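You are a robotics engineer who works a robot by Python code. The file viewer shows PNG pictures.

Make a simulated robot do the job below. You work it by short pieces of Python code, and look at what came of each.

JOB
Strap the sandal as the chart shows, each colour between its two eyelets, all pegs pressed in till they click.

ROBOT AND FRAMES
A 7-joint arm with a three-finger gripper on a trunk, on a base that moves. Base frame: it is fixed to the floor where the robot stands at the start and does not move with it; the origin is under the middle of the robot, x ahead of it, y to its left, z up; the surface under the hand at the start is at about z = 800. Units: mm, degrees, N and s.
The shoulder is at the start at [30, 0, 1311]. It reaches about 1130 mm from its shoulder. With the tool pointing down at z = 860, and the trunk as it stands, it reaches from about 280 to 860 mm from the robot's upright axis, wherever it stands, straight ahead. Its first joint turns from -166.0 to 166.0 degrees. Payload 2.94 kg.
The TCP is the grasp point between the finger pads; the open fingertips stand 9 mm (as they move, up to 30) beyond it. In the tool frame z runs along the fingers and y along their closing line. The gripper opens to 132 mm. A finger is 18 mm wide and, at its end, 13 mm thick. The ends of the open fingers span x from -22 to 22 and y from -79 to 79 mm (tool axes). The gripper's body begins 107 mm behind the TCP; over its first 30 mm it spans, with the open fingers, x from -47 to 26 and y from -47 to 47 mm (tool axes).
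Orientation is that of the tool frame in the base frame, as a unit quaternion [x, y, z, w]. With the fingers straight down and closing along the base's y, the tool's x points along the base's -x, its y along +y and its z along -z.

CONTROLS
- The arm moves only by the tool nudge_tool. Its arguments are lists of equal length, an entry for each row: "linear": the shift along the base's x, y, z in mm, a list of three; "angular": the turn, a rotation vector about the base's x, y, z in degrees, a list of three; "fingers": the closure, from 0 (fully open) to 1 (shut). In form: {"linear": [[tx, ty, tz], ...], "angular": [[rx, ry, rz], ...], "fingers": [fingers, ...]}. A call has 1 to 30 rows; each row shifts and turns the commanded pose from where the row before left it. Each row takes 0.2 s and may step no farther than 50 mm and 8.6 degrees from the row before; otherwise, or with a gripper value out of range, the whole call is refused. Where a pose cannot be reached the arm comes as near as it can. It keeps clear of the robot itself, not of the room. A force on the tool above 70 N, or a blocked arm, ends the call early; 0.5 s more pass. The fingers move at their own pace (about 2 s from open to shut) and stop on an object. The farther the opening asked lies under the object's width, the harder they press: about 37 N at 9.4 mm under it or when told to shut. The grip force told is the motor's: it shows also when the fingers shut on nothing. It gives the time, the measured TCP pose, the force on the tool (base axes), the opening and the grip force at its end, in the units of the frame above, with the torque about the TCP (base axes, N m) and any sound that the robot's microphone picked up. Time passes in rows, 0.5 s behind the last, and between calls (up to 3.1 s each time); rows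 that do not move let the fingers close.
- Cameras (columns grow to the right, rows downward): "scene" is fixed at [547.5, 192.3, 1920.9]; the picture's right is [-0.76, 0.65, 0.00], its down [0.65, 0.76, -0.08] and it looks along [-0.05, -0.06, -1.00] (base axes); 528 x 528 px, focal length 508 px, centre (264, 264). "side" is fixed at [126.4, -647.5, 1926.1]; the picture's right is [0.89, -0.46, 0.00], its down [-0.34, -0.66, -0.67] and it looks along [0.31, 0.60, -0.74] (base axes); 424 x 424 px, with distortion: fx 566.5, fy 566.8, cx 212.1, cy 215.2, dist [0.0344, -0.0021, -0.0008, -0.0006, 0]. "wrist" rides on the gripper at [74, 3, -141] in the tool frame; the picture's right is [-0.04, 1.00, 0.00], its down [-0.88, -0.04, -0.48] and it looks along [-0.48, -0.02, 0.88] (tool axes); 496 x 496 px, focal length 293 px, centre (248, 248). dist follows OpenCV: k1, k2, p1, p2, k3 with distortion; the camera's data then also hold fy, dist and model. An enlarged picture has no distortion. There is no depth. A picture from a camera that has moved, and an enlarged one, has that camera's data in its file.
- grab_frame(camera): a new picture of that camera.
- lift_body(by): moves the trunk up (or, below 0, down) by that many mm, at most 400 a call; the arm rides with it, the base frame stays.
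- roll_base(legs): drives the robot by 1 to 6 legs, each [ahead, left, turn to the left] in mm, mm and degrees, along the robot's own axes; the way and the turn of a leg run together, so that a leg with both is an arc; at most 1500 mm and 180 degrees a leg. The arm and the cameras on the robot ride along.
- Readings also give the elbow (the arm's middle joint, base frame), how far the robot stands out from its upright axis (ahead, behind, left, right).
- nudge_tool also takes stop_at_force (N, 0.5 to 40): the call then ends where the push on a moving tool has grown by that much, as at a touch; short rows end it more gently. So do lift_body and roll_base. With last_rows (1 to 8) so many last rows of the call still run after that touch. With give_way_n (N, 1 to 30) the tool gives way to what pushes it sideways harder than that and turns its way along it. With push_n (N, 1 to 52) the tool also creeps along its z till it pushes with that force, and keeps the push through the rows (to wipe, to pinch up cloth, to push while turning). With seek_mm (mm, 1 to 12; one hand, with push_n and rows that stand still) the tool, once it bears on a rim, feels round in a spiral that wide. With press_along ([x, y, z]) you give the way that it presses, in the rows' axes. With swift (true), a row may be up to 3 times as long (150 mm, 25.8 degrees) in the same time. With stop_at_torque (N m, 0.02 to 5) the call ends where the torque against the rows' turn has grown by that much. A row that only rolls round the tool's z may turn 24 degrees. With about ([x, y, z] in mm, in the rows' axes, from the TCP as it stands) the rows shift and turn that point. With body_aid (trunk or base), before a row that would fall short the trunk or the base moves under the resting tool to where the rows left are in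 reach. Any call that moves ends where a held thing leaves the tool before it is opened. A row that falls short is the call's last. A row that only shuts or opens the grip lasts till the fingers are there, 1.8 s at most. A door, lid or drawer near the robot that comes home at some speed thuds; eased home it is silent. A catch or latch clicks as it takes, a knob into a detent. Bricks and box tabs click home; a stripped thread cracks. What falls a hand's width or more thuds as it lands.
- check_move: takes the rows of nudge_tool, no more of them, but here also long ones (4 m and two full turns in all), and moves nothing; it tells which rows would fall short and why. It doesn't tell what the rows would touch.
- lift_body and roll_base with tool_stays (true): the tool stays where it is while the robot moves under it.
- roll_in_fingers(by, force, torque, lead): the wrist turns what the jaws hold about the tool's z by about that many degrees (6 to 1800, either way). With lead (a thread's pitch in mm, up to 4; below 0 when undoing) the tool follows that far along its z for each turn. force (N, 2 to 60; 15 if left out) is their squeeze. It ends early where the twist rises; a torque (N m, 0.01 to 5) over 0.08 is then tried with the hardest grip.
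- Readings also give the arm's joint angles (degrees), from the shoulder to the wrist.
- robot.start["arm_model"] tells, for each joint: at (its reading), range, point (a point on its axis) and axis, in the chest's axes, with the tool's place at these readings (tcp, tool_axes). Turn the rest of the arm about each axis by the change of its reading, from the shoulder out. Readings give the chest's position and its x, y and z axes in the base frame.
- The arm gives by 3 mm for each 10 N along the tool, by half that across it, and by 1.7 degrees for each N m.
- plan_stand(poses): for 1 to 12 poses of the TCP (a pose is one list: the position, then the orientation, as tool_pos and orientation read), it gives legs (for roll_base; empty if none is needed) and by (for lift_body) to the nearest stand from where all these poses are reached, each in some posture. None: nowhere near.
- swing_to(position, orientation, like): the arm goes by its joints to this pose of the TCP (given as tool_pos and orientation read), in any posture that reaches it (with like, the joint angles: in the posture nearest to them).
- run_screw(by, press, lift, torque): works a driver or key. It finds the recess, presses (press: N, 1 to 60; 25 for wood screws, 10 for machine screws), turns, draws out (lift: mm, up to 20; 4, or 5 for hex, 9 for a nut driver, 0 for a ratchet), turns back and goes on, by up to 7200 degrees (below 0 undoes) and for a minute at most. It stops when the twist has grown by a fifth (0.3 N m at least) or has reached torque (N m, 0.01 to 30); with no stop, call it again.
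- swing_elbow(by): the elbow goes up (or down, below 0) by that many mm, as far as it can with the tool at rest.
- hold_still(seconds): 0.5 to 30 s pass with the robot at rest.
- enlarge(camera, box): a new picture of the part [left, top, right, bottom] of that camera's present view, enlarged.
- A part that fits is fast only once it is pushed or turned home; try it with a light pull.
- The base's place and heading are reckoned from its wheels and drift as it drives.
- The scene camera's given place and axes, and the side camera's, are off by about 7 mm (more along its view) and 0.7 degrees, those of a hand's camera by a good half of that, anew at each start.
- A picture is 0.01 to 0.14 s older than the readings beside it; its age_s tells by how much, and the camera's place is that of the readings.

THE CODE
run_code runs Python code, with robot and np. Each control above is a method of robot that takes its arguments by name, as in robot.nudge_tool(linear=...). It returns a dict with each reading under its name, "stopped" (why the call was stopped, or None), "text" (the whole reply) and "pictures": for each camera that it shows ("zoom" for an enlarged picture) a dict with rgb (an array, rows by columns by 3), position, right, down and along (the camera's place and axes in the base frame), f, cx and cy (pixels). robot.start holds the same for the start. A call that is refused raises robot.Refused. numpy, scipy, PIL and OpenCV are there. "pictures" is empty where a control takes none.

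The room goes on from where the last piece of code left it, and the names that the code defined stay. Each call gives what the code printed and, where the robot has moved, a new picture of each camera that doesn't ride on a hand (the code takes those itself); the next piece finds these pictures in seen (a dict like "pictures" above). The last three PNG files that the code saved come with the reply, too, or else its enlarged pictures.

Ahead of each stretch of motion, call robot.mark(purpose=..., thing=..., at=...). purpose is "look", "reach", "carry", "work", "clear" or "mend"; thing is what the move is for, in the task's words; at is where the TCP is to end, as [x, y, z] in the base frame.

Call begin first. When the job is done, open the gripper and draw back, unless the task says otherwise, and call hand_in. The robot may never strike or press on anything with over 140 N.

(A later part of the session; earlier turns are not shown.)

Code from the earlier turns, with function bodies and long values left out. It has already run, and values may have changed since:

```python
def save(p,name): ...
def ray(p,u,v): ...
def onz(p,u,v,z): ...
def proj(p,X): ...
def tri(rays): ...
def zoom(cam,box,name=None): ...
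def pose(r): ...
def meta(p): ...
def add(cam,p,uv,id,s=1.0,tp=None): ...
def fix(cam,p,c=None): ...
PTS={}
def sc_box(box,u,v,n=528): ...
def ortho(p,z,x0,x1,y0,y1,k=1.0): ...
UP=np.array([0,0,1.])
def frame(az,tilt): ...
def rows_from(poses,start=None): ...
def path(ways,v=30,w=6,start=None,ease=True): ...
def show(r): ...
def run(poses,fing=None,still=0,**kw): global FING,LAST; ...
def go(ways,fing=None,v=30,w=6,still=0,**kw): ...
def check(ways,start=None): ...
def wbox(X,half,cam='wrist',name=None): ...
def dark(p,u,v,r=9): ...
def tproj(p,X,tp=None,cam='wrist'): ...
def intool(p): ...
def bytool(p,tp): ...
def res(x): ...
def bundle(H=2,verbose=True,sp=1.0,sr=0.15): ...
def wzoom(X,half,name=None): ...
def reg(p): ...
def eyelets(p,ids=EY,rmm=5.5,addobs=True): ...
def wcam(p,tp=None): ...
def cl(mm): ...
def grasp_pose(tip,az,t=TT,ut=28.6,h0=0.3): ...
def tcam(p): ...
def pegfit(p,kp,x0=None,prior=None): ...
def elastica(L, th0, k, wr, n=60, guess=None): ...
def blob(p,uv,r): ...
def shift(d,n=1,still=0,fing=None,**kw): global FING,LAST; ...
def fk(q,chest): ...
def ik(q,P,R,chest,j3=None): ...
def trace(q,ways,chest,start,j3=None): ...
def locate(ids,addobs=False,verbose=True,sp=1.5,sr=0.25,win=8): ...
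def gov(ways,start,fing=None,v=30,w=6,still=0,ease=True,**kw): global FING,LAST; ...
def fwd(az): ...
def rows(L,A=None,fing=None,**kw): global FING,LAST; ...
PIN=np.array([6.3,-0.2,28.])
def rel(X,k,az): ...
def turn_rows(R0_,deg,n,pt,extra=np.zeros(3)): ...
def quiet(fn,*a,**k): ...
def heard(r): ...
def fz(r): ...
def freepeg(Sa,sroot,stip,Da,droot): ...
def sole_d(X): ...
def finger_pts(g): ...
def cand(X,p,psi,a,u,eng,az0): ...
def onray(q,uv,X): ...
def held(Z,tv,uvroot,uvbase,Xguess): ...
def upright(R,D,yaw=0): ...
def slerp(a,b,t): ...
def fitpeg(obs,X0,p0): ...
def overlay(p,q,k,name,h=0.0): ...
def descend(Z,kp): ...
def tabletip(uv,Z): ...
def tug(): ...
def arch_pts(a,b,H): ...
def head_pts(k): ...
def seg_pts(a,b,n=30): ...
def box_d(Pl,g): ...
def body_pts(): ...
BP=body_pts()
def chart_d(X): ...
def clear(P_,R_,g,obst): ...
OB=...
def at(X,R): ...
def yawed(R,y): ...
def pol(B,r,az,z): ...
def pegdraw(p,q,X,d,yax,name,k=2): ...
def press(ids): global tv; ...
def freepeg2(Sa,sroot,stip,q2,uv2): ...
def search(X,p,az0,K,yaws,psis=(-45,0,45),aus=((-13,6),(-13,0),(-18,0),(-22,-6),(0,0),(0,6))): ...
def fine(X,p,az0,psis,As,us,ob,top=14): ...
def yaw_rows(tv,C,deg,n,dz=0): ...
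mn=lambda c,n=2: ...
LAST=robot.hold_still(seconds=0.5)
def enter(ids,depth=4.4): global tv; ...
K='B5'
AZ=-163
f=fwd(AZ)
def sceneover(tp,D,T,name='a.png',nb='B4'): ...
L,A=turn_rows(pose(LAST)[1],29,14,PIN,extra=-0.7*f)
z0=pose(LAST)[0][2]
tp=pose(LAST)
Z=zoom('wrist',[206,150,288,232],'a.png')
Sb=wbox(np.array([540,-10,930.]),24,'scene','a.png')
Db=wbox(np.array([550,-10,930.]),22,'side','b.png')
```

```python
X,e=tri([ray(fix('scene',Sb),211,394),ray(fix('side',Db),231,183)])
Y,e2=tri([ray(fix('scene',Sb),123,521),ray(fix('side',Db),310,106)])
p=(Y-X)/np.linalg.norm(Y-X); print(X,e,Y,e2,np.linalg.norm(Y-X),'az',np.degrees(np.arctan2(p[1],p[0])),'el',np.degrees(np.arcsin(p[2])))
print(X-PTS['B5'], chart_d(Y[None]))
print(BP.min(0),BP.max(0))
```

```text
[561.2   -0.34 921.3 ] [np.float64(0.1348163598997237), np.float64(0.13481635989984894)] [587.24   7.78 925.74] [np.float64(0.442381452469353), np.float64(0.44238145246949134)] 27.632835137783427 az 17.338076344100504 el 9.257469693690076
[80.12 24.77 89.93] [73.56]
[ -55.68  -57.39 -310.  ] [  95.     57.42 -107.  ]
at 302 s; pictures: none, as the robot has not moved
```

```python
azp=np.degrees(np.arctan2(p[1],p[0]))
for a in (-13,-18,-23,-28):
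    for u in (-5.8,5.8):
        P_,R_=cand(X,p,0,a,u,5.5,azp+180); Dl=R_.inv().apply(p); Tl=R_.inv().apply(X+28*p-P_); s=''
        for yaw in (-3,-15,-30,-45):
            Ri=upright(R_,Dl,yaw); c=clear(PTS['A5']-11*UP-Ri.apply(Tl),Ri,20,OB); s+=f' | {yaw} {mn(c,3)}'
        print(a,u,'tilt',round(np.degrees(np.arccos(-R_.apply([0,0,1])[2]))),mn(clear(P_,R_,22,OB),3)); print('     ',s)
for a in (-13,-18,-23,-28):
    P_,R_=cand(X,p,0,a,-5.8,5.5,azp+180); p0,r0=pose(LAST)
    print(a,P_); check([(p0+[0,0,25],r0),((p0+P_)/2+[-10,0,25],slerp(r0,R_,0.5)),(P_,R_)])
print(robot.start['arm_model'])
```

```text
-13 -5.8 tilt 86 [('yellow', -2.4), ('blue', 12.4), ('yellowheads', 45.5)]
       | -3 [('yellow', 0.5), ('yellowheads', 3.7), ('sole', 5.0)] | -15 [('yellow', 0.7), ('yellowheads', 3.9), ('sole', 6.3)] | -30 [('yellow', -1.2), ('yellowheads', 2.2), ('sole', 6.4)] | -45 [('yellow', -4.9), ('yellowheads', -1.7), ('sole', 6.9)]
-13 5.8 tilt 86 [('yellow', 1.1), ('blue', 20.4), ('yellowheads', 57.1)]
       | -3 [('yellow', 0.5), ('yellowheads', 3.8), ('sole', 5.1)] | -15 [('yellow', 0.7), ('yellowheads', 3.9), ('sole', 6.4)] | -30 [('yellow', -1.0), ('yellowheads', 2.2), ('sole', 5.5)] | -45 [('yellowheads', -0.9), ('yellow', 2.5), ('sole', 5.3)]
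-18 -5.8 tilt 81 [('yellow', -2.0), ('blue', 16.2), ('yellowheads', 46.9)]
       | -3 [('yellow', 0.5), ('sole', 3.6), ('yellowheads', 3.7)] | -15 [('yellow', 0.7), ('yellowheads', 3.9), ('sole', 5.4)] | -30 [('yellow', -1.1), ('yellowheads', 2.2), ('sole', 5.5)] | -45 [('yellow', -4.5), ('yellowheads', -1.5), ('sole', 6.0)]
-18 5.8 tilt 81 [('yellow', 2.3), ('blue', 24.7), ('yellowheads', 58.5)]
       | -3 [('yellow', 0.5), ('sole', 3.7), ('yellowheads', 3.8)] | -15 [('yellow', 0.7), ('yellowheads', 3.9), ('sole', 5.2)] | -30 [('yellow', -0.6), ('yellowheads', 2.2), ('sole', 4.2)] | -45 [('yellowheads', -0.7), ('yellow', 2.6), ('sole', 4.0)]
-23 -5.8 tilt 76 [('yellow', -1.6), ('blue', 19.8), ('yellowheads', 47.5)]
       | -3 [('yellow', 0.5), ('sole', 2.3), ('yellowheads', 3.7)] | -15 [('yellow', 0.7), ('yellowheads', 3.9), ('sole', 4.2)] | -30 [('yellow', -1.1), ('yellowheads', 2.2), ('sole', 4.7)] | -45 [('yellow', -2.7), ('yellowheads', -0.7), ('sole', 5.1)]
-23 5.8 tilt 76 [('yellow', 3.8), ('blue', 28.8), ('yellowheads', 59.1)]
       | -3 [('yellow', 0.5), ('sole', 2.5), ('yellowheads', 3.7)] | -15 [('yellow', 0.7), ('yellowheads', 3.9), ('sole', 4.0)] | -30 [('yellow', 0.9), ('yellowheads', 2.2), ('sole', 2.9)] | -45 [('yellowheads', -0.1), ('yellow', 2.7), ('sole', 2.8)]
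-28 -5.8 tilt 71 [('yellow', -0.8), ('blue', 23.2), ('yellowheads', 47.6)]
       | -3 [('yellow', 0.5), ('sole', 1.0), ('yellowheads', 3.7)] | -15 [('yellow', 0.7), ('sole', 3.0), ('yellowheads', 3.9)] | -30 [('yellow', -1.0), ('yellowheads', 2.2), ('sole', 3.8)] | -45 [('yellow', -0.2), ('yellowheads', 0.4), ('sole', 4.3)]
-28 5.8 tilt 71 [('yellow', 5.7), ('blue', 32.4), ('yellowheads', 59.1)]
       | -3 [('yellow', 0.5), ('sole', 1.2), ('yellowheads', 3.7)] | -15 [('yellow', 0.7), ('sole', 2.8), ('yellowheads', 3.9)] | -30 [('sole', 1.7), ('yellowheads', 2.2), ('yellow', 2.8)] | -45 [('yellowheads', 0.7), ('sole', 1.7), ('yellow', 2.8)]
-13 [540.66  -6.76 918.74]
every row is in reach
-18 [540.44  -6.82 921.34]
every row is in reach
-23 [540.45  -6.82 923.95]
every row is in reach
-28 [540.66  -6.76 926.54]
every row is in reach
{'at': [18.94, 12.45, 30.64, 101.54, 0.07, 35.2, -19.0], 'range': [[-164.0, 164.0], [-84.0, 118.0], [-26.0, 95.0], [2.0, 147.0], [-164.0, 164.0], [-115.0, 115.0], [-172.0, 172.0]], 'point': [[25.2, 0.3, -176.8], [24.5, 0.4, 1.2], [69.2, -15.2, 219.7], [241.8, -74.6, 355.3], [346.6, -110.4, 272.1], [501.2, -163.2, 43.9], [501.7, -163.3, -26.1]], 'axis': [[0.0042, -0.0003, -1.0], [0.3245, 0.9459, 0.0011], [0.3245, 0.9459, 0.0011], [0.3245, 0.9459, 0.0011], [0.5509, -0.1881, -0.8131], [0.3255, 0.9455, 0.0019], [0.0072, -0.0005, -1.0]], 'slides': [False, False, False, False, False, False, False], 'tcp': [503.1, -163.4, -224.1], 'tool_axes': [[-1.0, -0.0001, -0.0072], [-0.0001, 1.0, -0.0005], [0.0072, -0.0005, -1.0]]}
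at 302 s; pictures: scene, side
```

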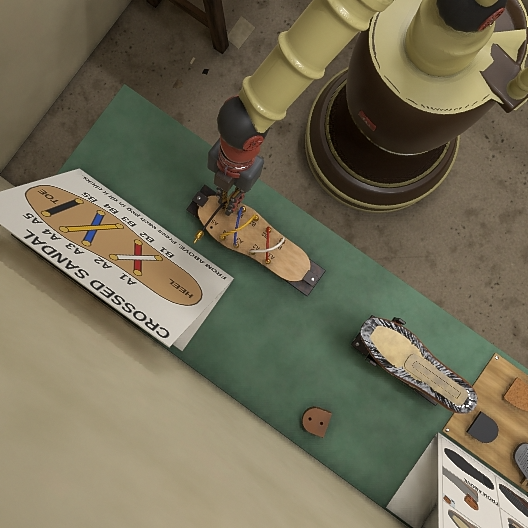

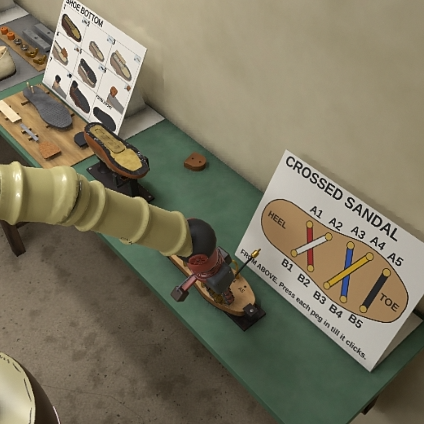

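```python
qs=fix('scene',wbox(np.array([500,20,850.]),44,'scene')); qd=fix('side',wbox(np.array([500,30,860.]),45,'side','a.png'))
def dens(P,n=200):
    P=np.array(P,float); s=np.r_[0,np.cumsum(np.linalg.norm(np.diff(P,axis=0),axis=1))]; t=np.linspace(0,s[-1],n); return np.stack([np.interp(t,s,P[:,i]) for i in range(P.shape[1])],1)
SC=dens([(187,338),(200,330),(230,321),(268,305),(310,281),(350,250),(372,226),(385,212)])
YP=[PTS['A4']+[0,0,17]]
for uv in [(288,180),(282,165),(265,151),(240,142),(210,138),(180,144),(155,162),(138,190),(131,220)]:
    best=min((tri([ray(qs,*s_),ray(qd,*uv)]) for s_ in SC),key=lambda t:t[1][0]); print(uv,best[0],round(best[1][0],2)); YP.append(best[0])
YP.append(PTS['B3']+[0,0,17])
OB['yellow']=(dens(YP,60),2.6)
for a in (-13,-18,-23):
    for u in (-5.8,5.8):
        P_,R_=cand(X,p,0,a,u,5.5,azp+180); Dl=R_.inv().apply(p); Tl=R_.inv().apply(X+28*p-P_); s=''
        for yaw in (-3,-15,-25):
            Ri=upright(R_,Dl,yaw); c=clear(PTS['A5']-11*UP-Ri.apply(Tl),Ri,18,OB); s+=f' | {yaw} {mn(c,3)} chart {c["chart"]}'
        print(a,u,'tilt',round(np.degrees(np.arccos(-R_.apply([0,0,1])[2]))),mn(clear(P_,R_,22,OB),3)); print('     ',s)
```

```text
(288, 180) [538.52  24.74 867.71] 0.63
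(282, 165) [536.58  26.92 878.53] 0.09
(265, 151) [529.09  31.   889.51] 0.04
(240, 142) [518.06  36.39 897.03] 0.03
(210, 138) [504.03  40.95 903.3 ] 0.0
(180, 144) [488.86  43.15 905.13] 0.06
(155, 162) [475.24  42.57 899.87] 0.08
(138, 190) [464.37  39.56 887.84] 0.03
(131, 220) [458.83  36.58 870.62] 0.09
-13 -5.8 tilt 86 [('yellow', 9.4), ('blue', 12.4), ('yellowheads', 45.5)]
       | -3 [('yellow', 3.4), ('yellowheads', 4.7), ('sole', 5.0)] chart 56.3 | -15 [('yellow', 4.3), ('yellowheads', 4.9), ('sole', 6.3)] chart 52.7 | -25 [('yellow', 2.9), ('yellowheads', 4.0), ('sole', 6.3)] chart 50.2
-13 5.8 tilt 86 [('yellow', 17.9), ('blue', 20.4), ('yellowheads', 57.1)]
       | -3 [('yellow', 3.4), ('yellowheads', 4.8), ('sole', 5.1)] chart 45.2 | -15 [('yellow', 3.7), ('yellowheads', 4.9), ('sole', 6.4)] chart 41.8 | -25 [('yellow', 2.9), ('yellowheads', 4.0), ('sole', 6.2)] chart 39.8
-18 -5.8 tilt 81 [('yellow', 10.9), ('blue', 16.2), ('yellowheads', 46.9)]
       | -3 [('yellow', 3.4), ('sole', 3.6), ('yellowheads', 4.7)] chart 55.9 | -15 [('yellow', 3.9), ('yellowheads', 4.9), ('sole', 5.4)] chart 52.3 | -25 [('yellow', 3.0), ('yellowheads', 4.0), ('sole', 5.5)] chart 49.8
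-18 5.8 tilt 81 [('yellow', 20.0), ('blue', 24.7), ('yellowheads', 58.5)]
       | -3 [('yellow', 3.4), ('sole', 3.7), ('yellowheads', 4.7)] chart 44.6 | -15 [('yellow', 3.9), ('yellowheads', 4.9), ('sole', 5.2)] chart 41.2 | -25 [('yellow', 3.0), ('yellowheads', 4.0), ('sole', 5.0)] chart 39.1
-23 -5.8 tilt 76 [('yellow', 12.3), ('blue', 19.8), ('yellowheads', 47.5)]
       | -3 [('sole', 2.3), ('yellow', 3.5), ('yellowheads', 4.7)] chart 47.7 | -15 [('yellow', 3.9), ('sole', 4.2), ('yellowheads', 4.9)] chart 41.3 | -25 [('yellow', 3.1), ('yellowheads', 4.0), ('sole', 4.6)] chart 38.5
-23 5.8 tilt 76 [('yellow', 21.9), ('blue', 28.8), ('yellowheads', 59.1)]
       | -3 [('sole', 2.5), ('yellow', 3.4), ('yellowheads', 4.7)] chart 36.2 | -15 [('yellow', 3.9), ('sole', 4.0), ('yellowheads', 4.9)] chart 30.0 | -25 [('yellow', 3.3), ('sole', 3.7), ('yellowheads', 4.0)] chart 27.6
at 302 s; pictures: a.png
```

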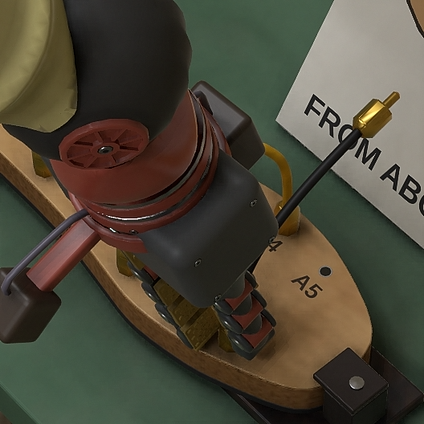

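```python
def strap_curve(X,p,B='B5',Lg=119.4):
    R0=PTS[B]+[0,0,17]; best=None
    for m in np.arange(40,200,1.):
        t=np.linspace(0,1,60)[:,None]
        C=(2*t**3-3*t**2+1)*R0+(t**3-2*t**2+t)*UP*m+(-2*t**3+3*t**2)*X+(t**3-t**2)*p*m
        ln=np.linalg.norm(np.diff(C,axis=0),axis=1).sum()
        if best is None or abs(ln-Lg)<best[0]: best=(abs(ln-Lg),C,m)
    return best[1]
OBk=dict(OB); OBk['blk']=(strap_curve(X,p),2.5); OBk['blkheads']=(np.r_[head_pts('B5'),[X+p*s_ for s_ in (4,8,12,15)]],6.3)
A_,U_=-18,5.8
P_,R_=cand(X,p,0,A_,U_,5.5,azp+180); p0,r0=pose(LAST)
Hv=P_-p*24
Rm=slerp(r0,R_,0.5)
ways=[(p0-r0.apply([0,0,16]),r0),(np.array([482,-25.5,918.]),slerp(r0,R_,0.35)),(np.array([498,-20,925.]),slerp(r0,R_,0.75)),(Hv,R_)]
for Pq,Rq in path(ways,10,5):
    print(np.round(Pq),mn(clear(Pq,Rq,19,OBk),3), 'body z',round((Pq+Rq.apply(BP))[:,2].min()))
Dl=R_.inv().apply(p); Tl=R_.inv().apply(X+28*p-P_); Ri=upright(R_,Dl,-15); Pi=PTS['A5']+7*UP-Ri.apply(Tl); print(Pi)
check(ways+[(P_,R_),((P_+Pi)/2+[10,0,20],slerp(R_,Ri,0.5)),(Pi,Ri),(Pi-18*UP,Ri)])
```

```text
[475. -28. 873.] [('blkheads', 1.9), ('blue', 4.4), ('blk', 5.4)] body z 966
[474. -29. 878.] [('blkheads', 3.5), ('blue', 5.2), ('blk', 5.4)] body z 971
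[472. -29. 885.] [('blk', 5.4), ('blue', 6.2), ('blkheads', 8.0)] body z 976
[474. -29. 891.] [('blk', 5.6), ('blue', 7.7), ('blkheads', 11.9)] body z 973
[476. -28. 897.] [('blk', 5.8), ('blue', 9.9), ('blueheads', 15.0)] body z 969
[478. -27. 904.] [('blk', 6.0), ('blue', 10.2), ('blkheads', 19.4)] body z 965
[480. -26. 911.] [('blk', 6.2), ('blue', 10.8), ('blkheads', 25.3)] body z 960
[482. -25. 918.] [('blk', 7.4), ('blue', 12.2), ('yellow', 30.6)] body z 954
[485. -24. 920.] [('blk', 6.9), ('blue', 13.5), ('yellow', 30.7)] body z 941
[489. -23. 921.] [('blk', 6.7), ('blue', 14.8), ('yellow', 30.4)] body z 929
[492. -22. 922.] [('blk', 6.8), ('blue', 13.8), ('yellow', 29.7)] body z 917
[495. -21. 924.] [('blk', 6.9), ('blue', 13.6), ('yellow', 28.5)] body z 905
[497. -20. 925.] [('blk', 7.0), ('blue', 14.1), ('yellow', 26.9)] body z 894
[503. -19. 926.] [('blk', 7.0), ('blue', 15.5), ('yellow', 23.6)] body z 884
[508. -17. 927.] [('blk', 7.0), ('blue', 17.3), ('yellow', 19.9)] body z 874
[512. -16. 928.] [('blk', 7.0), ('yellow', 18.0), ('blue', 18.7)] body z 866
[516. -14. 928.] [('blk', 6.9), ('blkheads', 17.4), ('yellow', 18.1)] body z 860
[520. -13. 929.] [('blk', 6.9), ('blkheads', 14.6), ('yellow', 19.2)] body z 855
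[557.11  -9.51 884.24]
every row is in reach
at 302 s; pictures: scene, side
```

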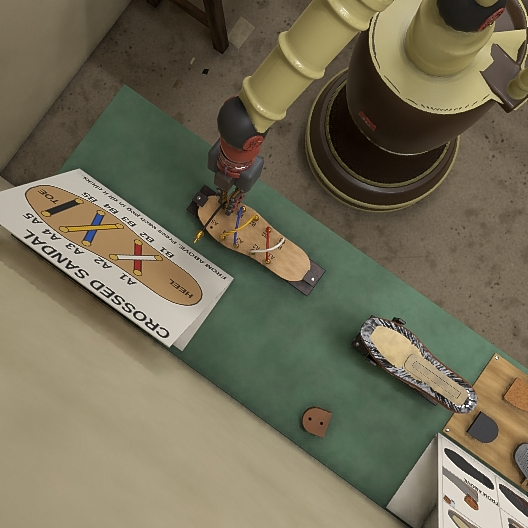

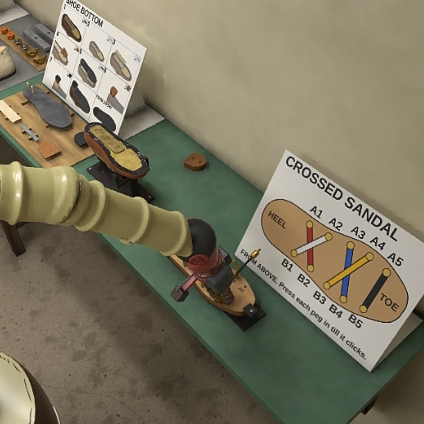

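```python
robot.mark(purpose='clear',thing='black peg in B5',at=[float(v) for v in ways[0][0]])
rows([[0,0,-1.2]],fing=cl(19))
robot.mark(purpose='reach',thing='free peg of the black strap',at=[float(v) for v in P_])
PP=path(ways,10,4); print(len(PP))
L,A=rows_from(PP)
fing=[cl(19) if i<8 else cl(24) for i in range(len(L))]+[cl(24)]
FING=cl(24)
LAST=robot.nudge_tool(linear=L+[[0,0,0]],angular=A+[[0,0,0]],fingers=[float(x) for x in fing]); show(LAST)
Z=zoom('wrist',[176,150,316,290],'a.png')
Sb=wbox(X+p*5,24,'scene','b.png')
Db=wbox(X+p*5,22,'side','c.png')
```

```text
{'t': 302.8, 'stopped': None, 'tool_pos': [477.3, -27.3, 869.5], 'wrist_force': [0.1, 0.6, 0.3], 'moment': [0.0, -0.01, 0.0], 'opening': 18.7, 'gripper_force': 0.0, 'joint angles': [5.7, 11.9, 15.7, 105.9, 14.7, 30.3, -34.5]}
   >> ["joints allow a turn about the tool's z of: [200.0, -140.0]"]
22
{'t': 307.9, 'stopped': None, 'tool_pos': [519.9, -12.7, 929.5], 'wrist_force': [-0.7, 0.1, 0.2], 'moment': [0.01, -0.02, 0.02], 'opening': 24.1, 'gripper_force': 0.0, 'joint angles': [13.0, -33.1, 91.3, 80.6, 137.6, 47.4, -153.5]}
   >> ["joints allow a turn about the tool's z of: [340.0, -20.0]"]
at 308 s; pictures: scene, side, a.png, b.png, c.png
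```

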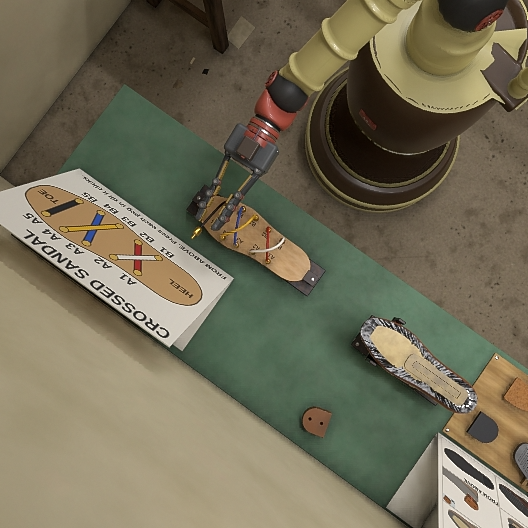

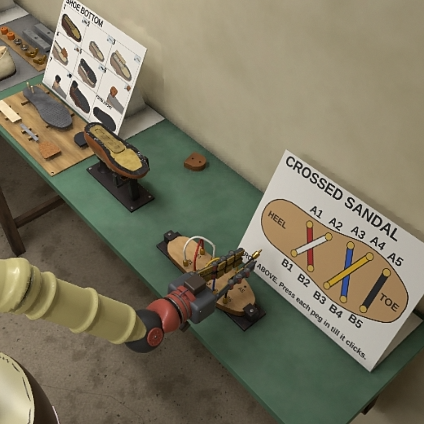

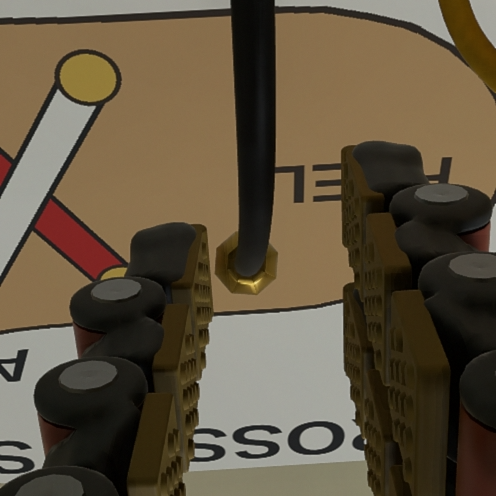

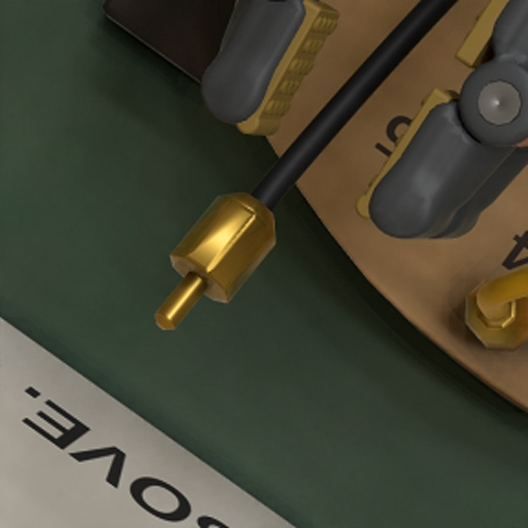

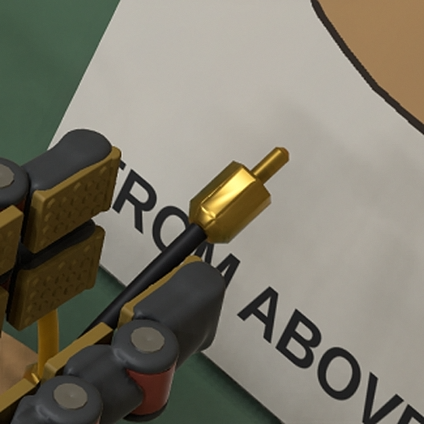

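```python
qs,qd,qw=fix('scene',Sb),fix('side',Db),wcam(Z)
X1,p1=fitpeg([(qs,np.array([260,199]),0,2),(qs,np.array([161,325]),27.5,2),(qd,np.array([199,230]),0,2),(qd,np.array([285,152]),27.5,2)],X,p)
print('az',np.degrees(np.arctan2(p1[1],p1[0])),'el',np.degrees(np.arcsin(p1[2])), 'wrist pred',proj(qw,X1+4*p1),proj(qw,X1+17*p1))
tp=pose(LAST); ya=tp[1].apply([0,1,0])
pegdraw(Z,qw,X1,p1,ya,'a.png'); pegdraw(Sb,qs,X1,p1,ya,'b.png'); pegdraw(Db,qd,X1,p1,ya,'c.png')
print('in tool',tp[1].inv().apply(X1-tp[0]),tp[1].inv().apply(p1))
```

```text
fit root [559.3   -6.63 927.17] dir [0.95 0.24 0.18] cost 6.8 sd [0.23 0.29 0.71 0.04 0.01]
az 13.995305702483543 el 10.642854152869559 wrist pred [247.43 264.67] [245.97 259.85]
in tool [-3.83 -5.58 39.36] [-0.34 -0.05  0.94]
at 308 s; pictures: a.png, b.png, c.png
```

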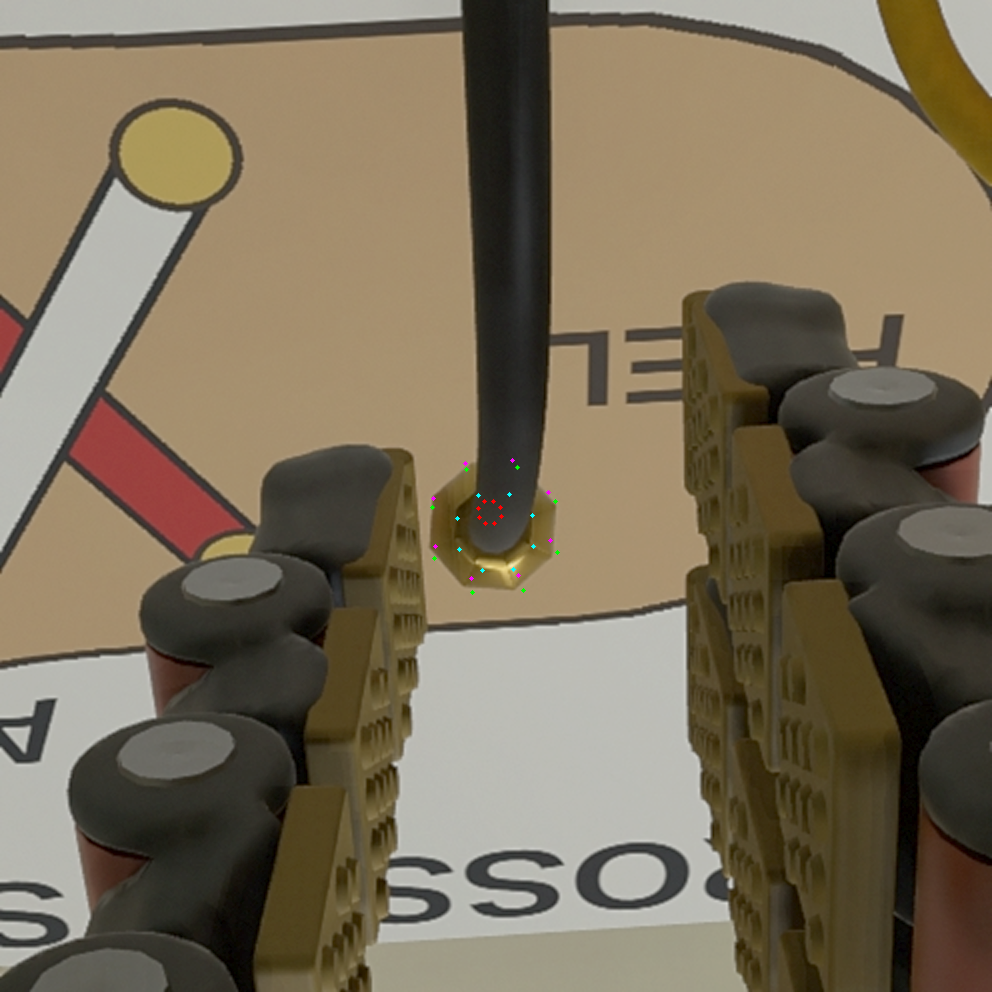

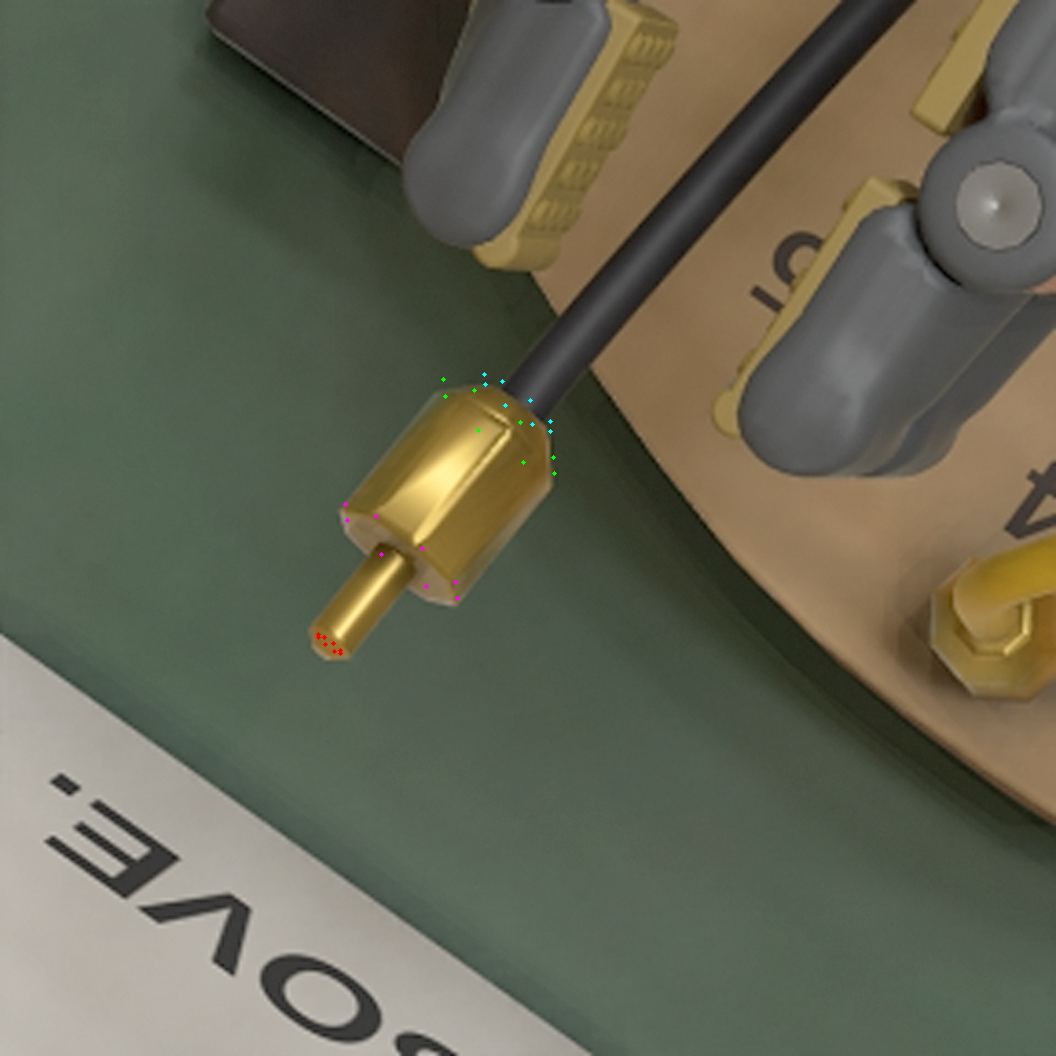

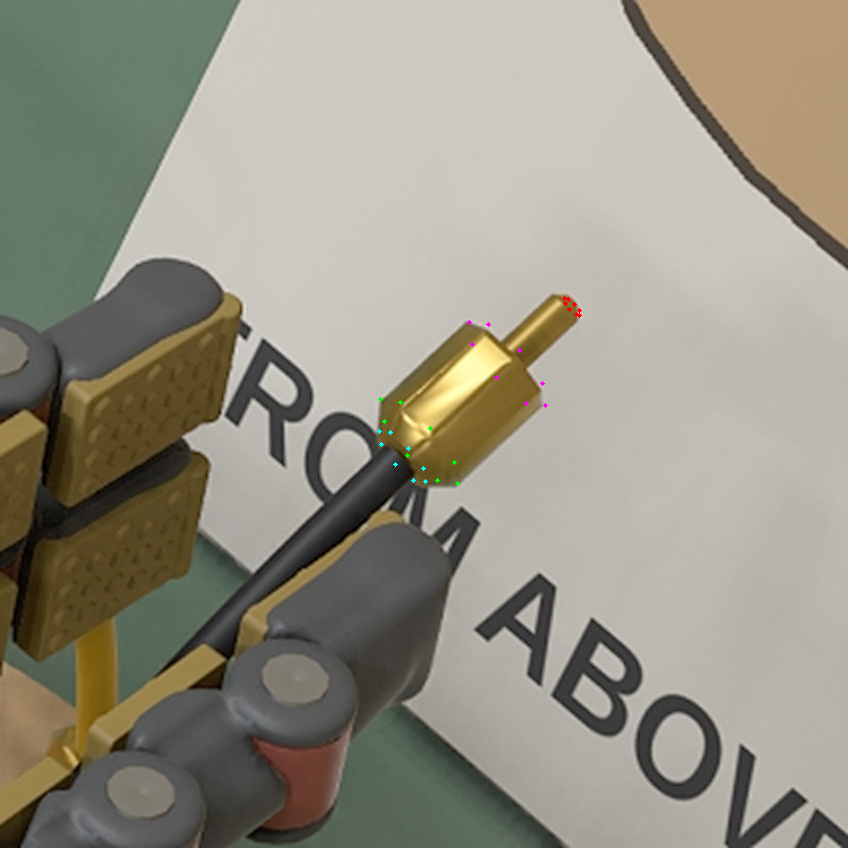

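```python
el=np.radians(14); p=fwd(14)*np.cos(el)+UP*np.sin(el); X=X1+0.5*p-[0,0,0.3]; azp=14
P_,R_=cand(X,p,0,-21,5.8,5.8,azp+180); p0,r0=pose(LAST)
print(P_,np.degrees((R_*r0.inv()).as_rotvec()),r0.inv().apply(P_-p0))
OBk=dict(OB); OBk['blk']=(strap_curve(X,p),2.5); OBk['blkheads']=(np.r_[head_pts('B5'),[X+p*s_ for s_ in (4,8,12,15)]],6.3)
ways=[(P_-p*13,slerp(r0,R_,0.7)),(P_,R_)]
for Pq,Rq in path(ways,5,3): print(np.round(Pq,1),mn(clear(Pq,Rq,24,OBk),3))
robot.mark(purpose='reach',thing='free peg of the black strap',at=[float(v) for v in P_])
go(ways,v=5,w=3,still=1)
Z=zoom('wrist',[206,180,288,262]); Sb=wbox(X+p*5,24,'scene'); Db=wbox(X+p*5,22,'side')
tp=pose(LAST); ya=tp[1].apply([0,1,0]); qs,qd,qw=fix('scene',Sb),fix('side',Db),wcam(Z)
pegdraw(Z,qw,X,p,ya,'a.png'); pegdraw(Sb,qs,X,p,ya,'b.png'); pegdraw(Db,qd,X,p,ya,'c.png')
print('in tool',tp[1].inv().apply(X+8.5*p-tp[0]),tp[1].inv().apply(p))
```

```text
[540.25 -11.38 938.38] [ 0.67 -1.85 -2.81] [-11.85  -4.64  18.24]
[522.1 -13.2 931.1] [('blk', 5.7), ('blkheads', 8.3), ('yellow', 18.3)]
[525.4 -13.9 933.4] [('blk', 7.6), ('blkheads', 7.6), ('yellow', 20.4)]
[529.4 -14.1 935.6] [('blkheads', 6.9), ('blk', 9.1), ('yellow', 22.8)]
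[533.8 -13.  936.7] [('blkheads', 5.6), ('blk', 9.3), ('yellow', 24.2)]
[537.6 -12.  937.7] [('blkheads', 5.6), ('blk', 9.3), ('yellow', 25.4)]
[540.2 -11.4 938.4] [('blkheads', 5.7), ('blk', 9.4), ('yellow', 26.2)]
{'t': 309.3, 'stopped': None, 'tool_pos': [540.3, -10.3, 937.4], 'wrist_force': [0.3, 0.8, -0.5], 'moment': [0.0, 0.02, -0.03], 'opening': 24.1, 'gripper_force': 0.0, 'joint angles': [10.7, -31.8, 92.4, 77.1, 143.8, 46.0, -156.3]}
   >> ["joints allow a turn about the tool's z of: [340.0, -10.0]"]
in tool [ 4.74 -1.2  28.88] [-0.36 -0.    0.93]
at 309 s; pictures: scene, side, a.png, b.png, c.png
```

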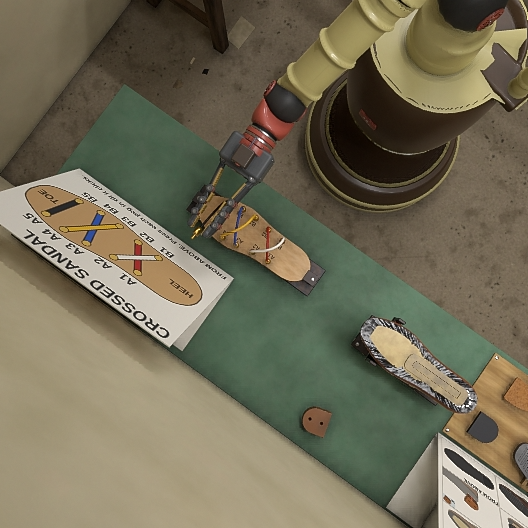

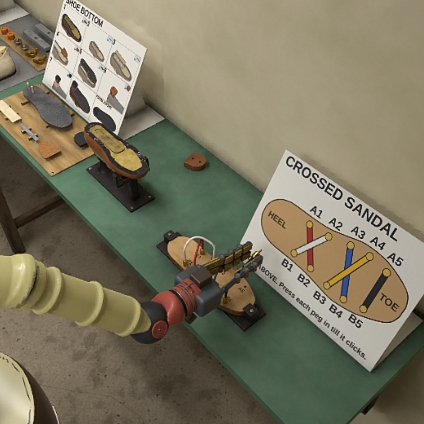

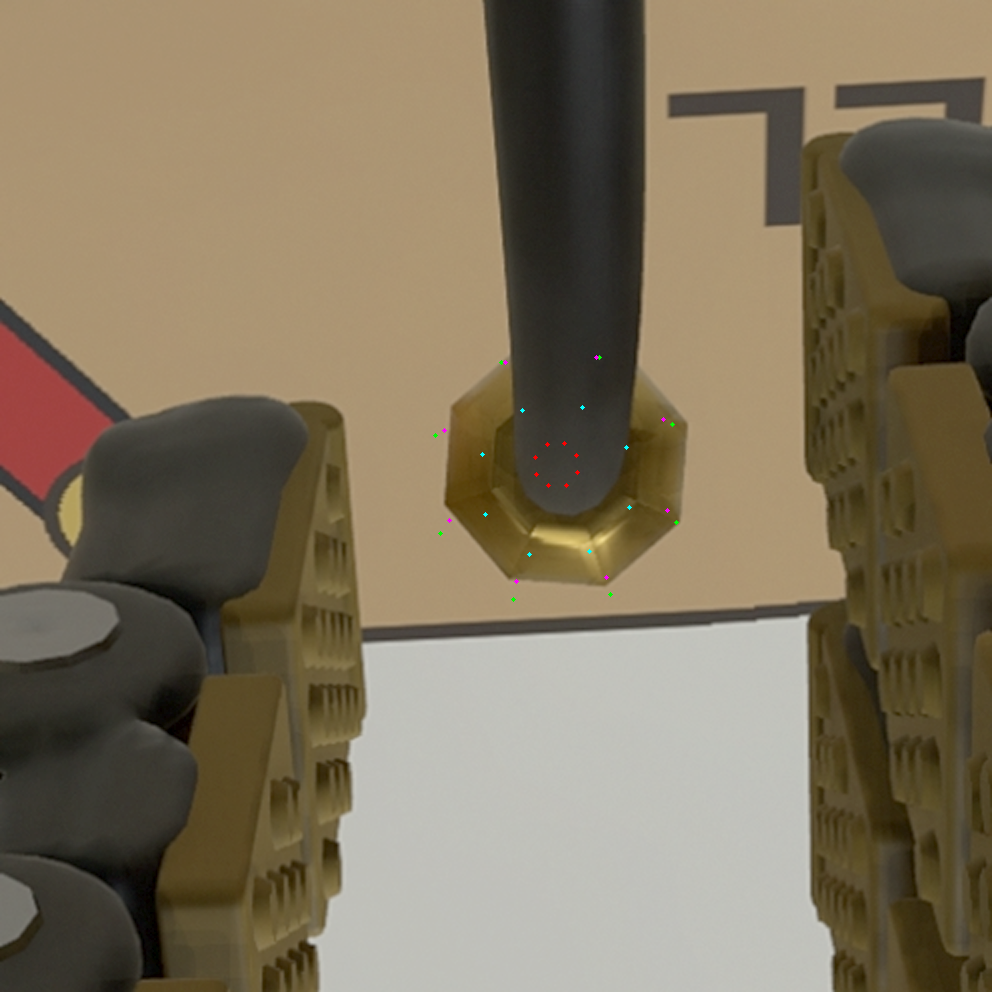

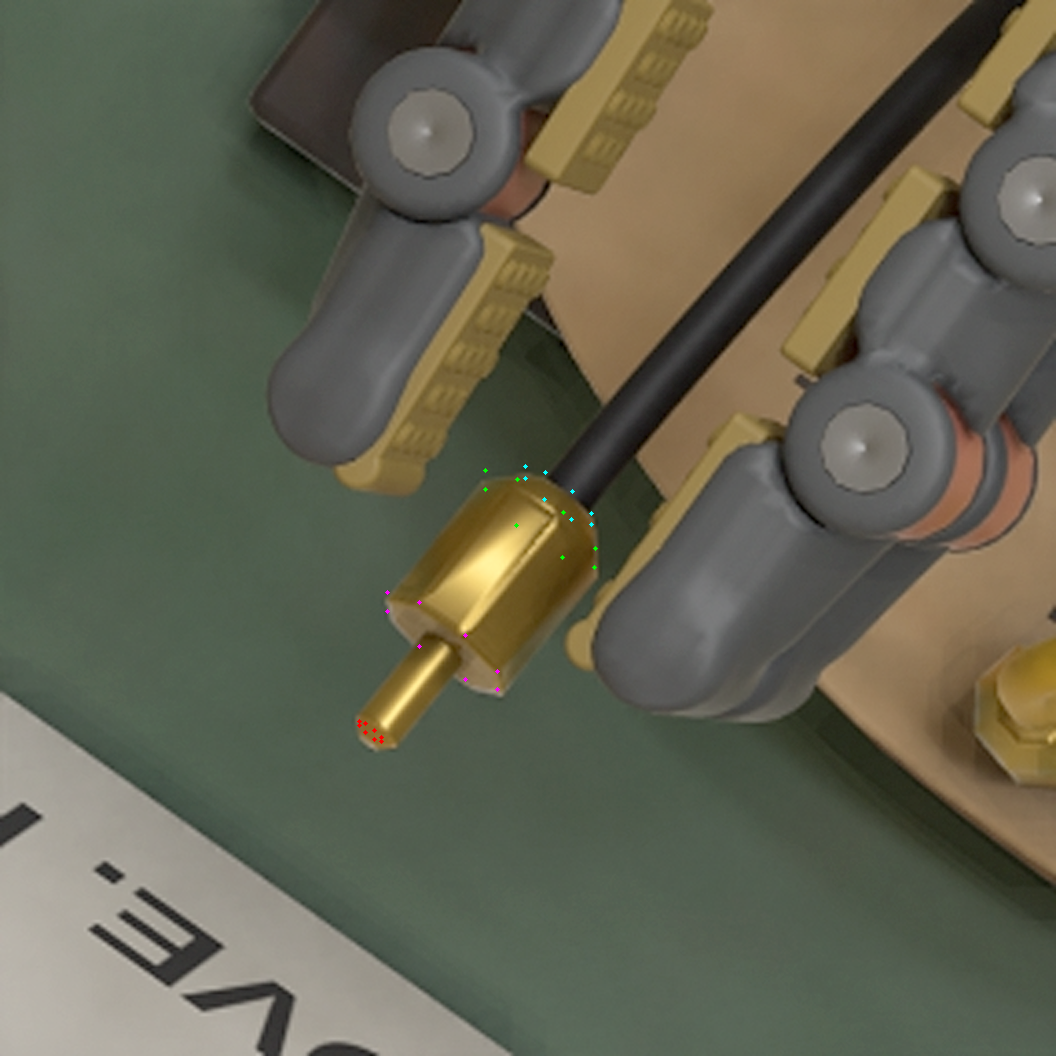

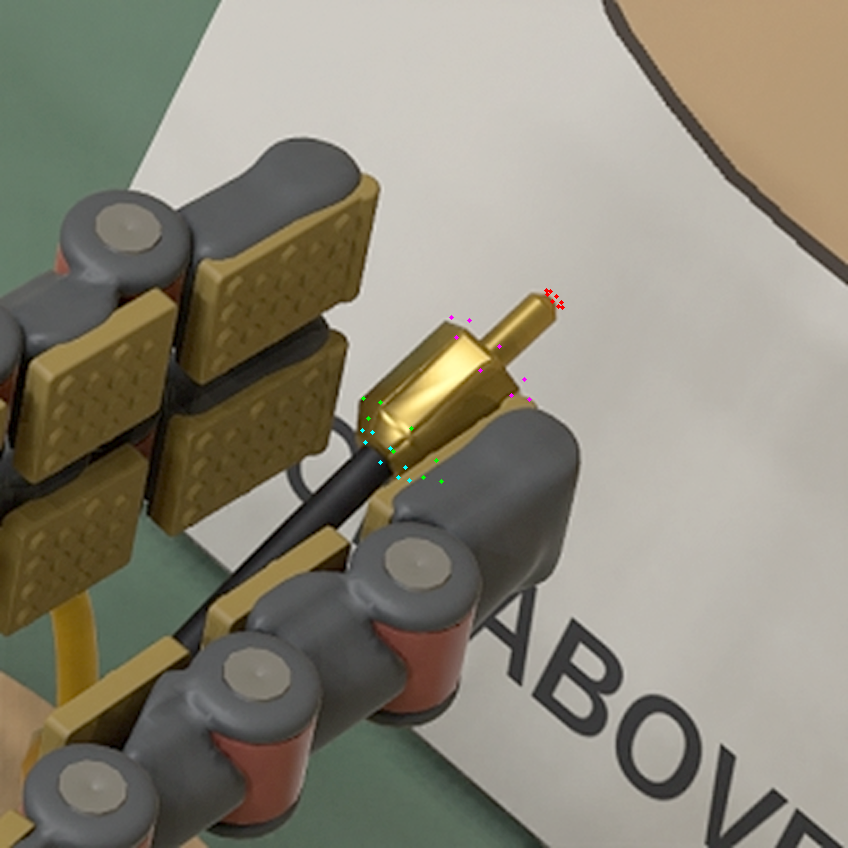

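```python
p0,r0=pose(LAST)
rows([r0.apply([-0.4,-0.6,0])+0.6*p],fing=cl(18))
rows([[0,0,0]],fing=cl(0))
Z=zoom('wrist',[206,180,288,262],'a.png'); Sb=wbox(X+p*5,24,'scene','b.png'); Db=wbox(X+p*5,22,'side','c.png')
```

```text
{'t': 310.3, 'stopped': None, 'tool_pos': [541.2, -10.7, 936.7], 'wrist_force': [-0.7, 0.0, 0.2], 'moment': [0.01, -0.03, -0.01], 'opening': 18.0, 'gripper_force': 0.1, 'joint angles': [10.7, -30.9, 91.7, 77.4, 144.4, 46.9, -157.2]}
   >> ["joints allow a turn about the tool's z of: [340.0, -10.0]"]
{'t': 311.2, 'stopped': None, 'tool_pos': [540.9, -10.9, 937.2], 'wrist_force': [-0.8, 0.4, -0.9], 'moment': [-0.01, 0.0, -0.02], 'opening': 12.3, 'gripper_force': 33.8, 'joint angles': [10.7, -31.0, 91.7, 77.5, 144.2, 46.8, -157.1]}
   >> ['mean force: [-0.11, 0.26, -0.08]', "joints allow a turn about the tool's z of: [340.0, -10.0]"]
at 311 s; pictures: scene, side, a.png, b.png, c.png
```

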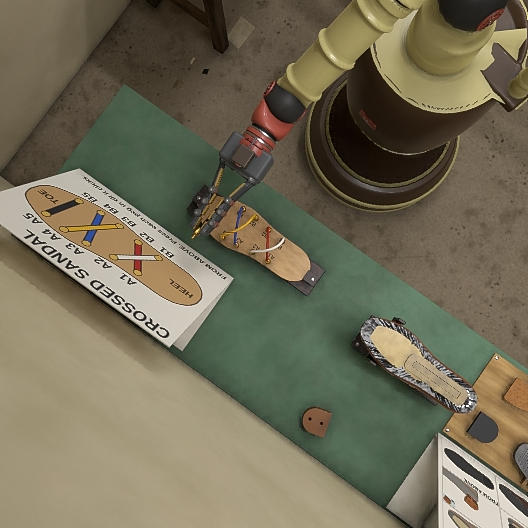

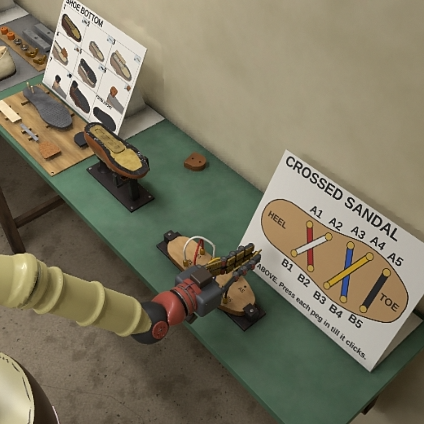

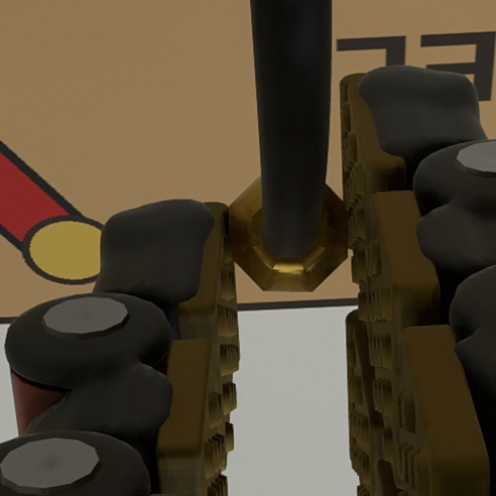

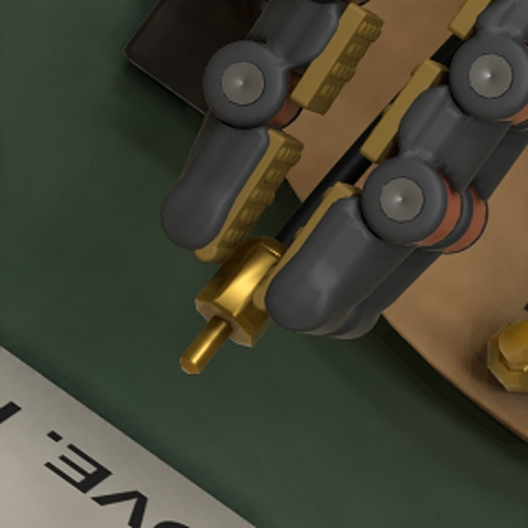

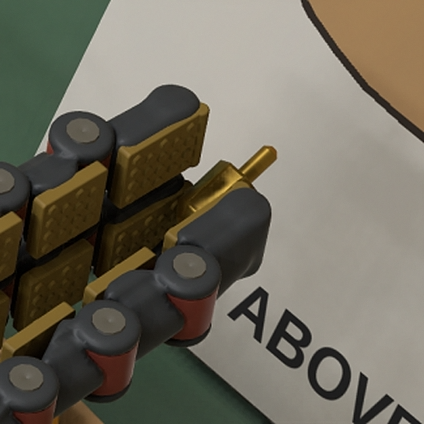

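```python
tp=pose(LAST); ya=tp[1].apply([0,1,0]); qs,qd,qw=fix('scene',Sb),fix('side',Db),wcam(Z)
X2,p2=fitpeg([(qs,np.array([188,368]),27.5,2),(qs,np.array([223,323]),17,2),(qd,np.array([273,150]),27.5,2),(qd,np.array([243,177]),17,3),(qw,np.array([289,232.5]),4,2),(qw,np.array([288.5,232.5]),17,6)],X,p)
ROOT=tp[1].inv().apply(X2-tp[0]); D=tp[1].inv().apply(p2); T=ROOT+28*D
print(ROOT,D,T,'a',np.degrees(np.arctan2(D[0],D[2])))
pegdraw(Z,qw,X2,p2,ya,'a.png'); pegdraw(Sb,qs,X2,p2,ya,'b.png'); pegdraw(Db,qd,X2,p2,ya,'c.png')
```

```text
fit root [559.77  -6.16 926.19] dir [0.93 0.24 0.26] cost 1.3 sd [0.23 0.24 0.26 0.03 0.01]
[ 8.66 -0.06 20.61] [-0.37  0.    0.93] [-1.74  0.08 46.61] a -21.81359849531758
at 311 s; pictures: a.png, b.png, c.png
```

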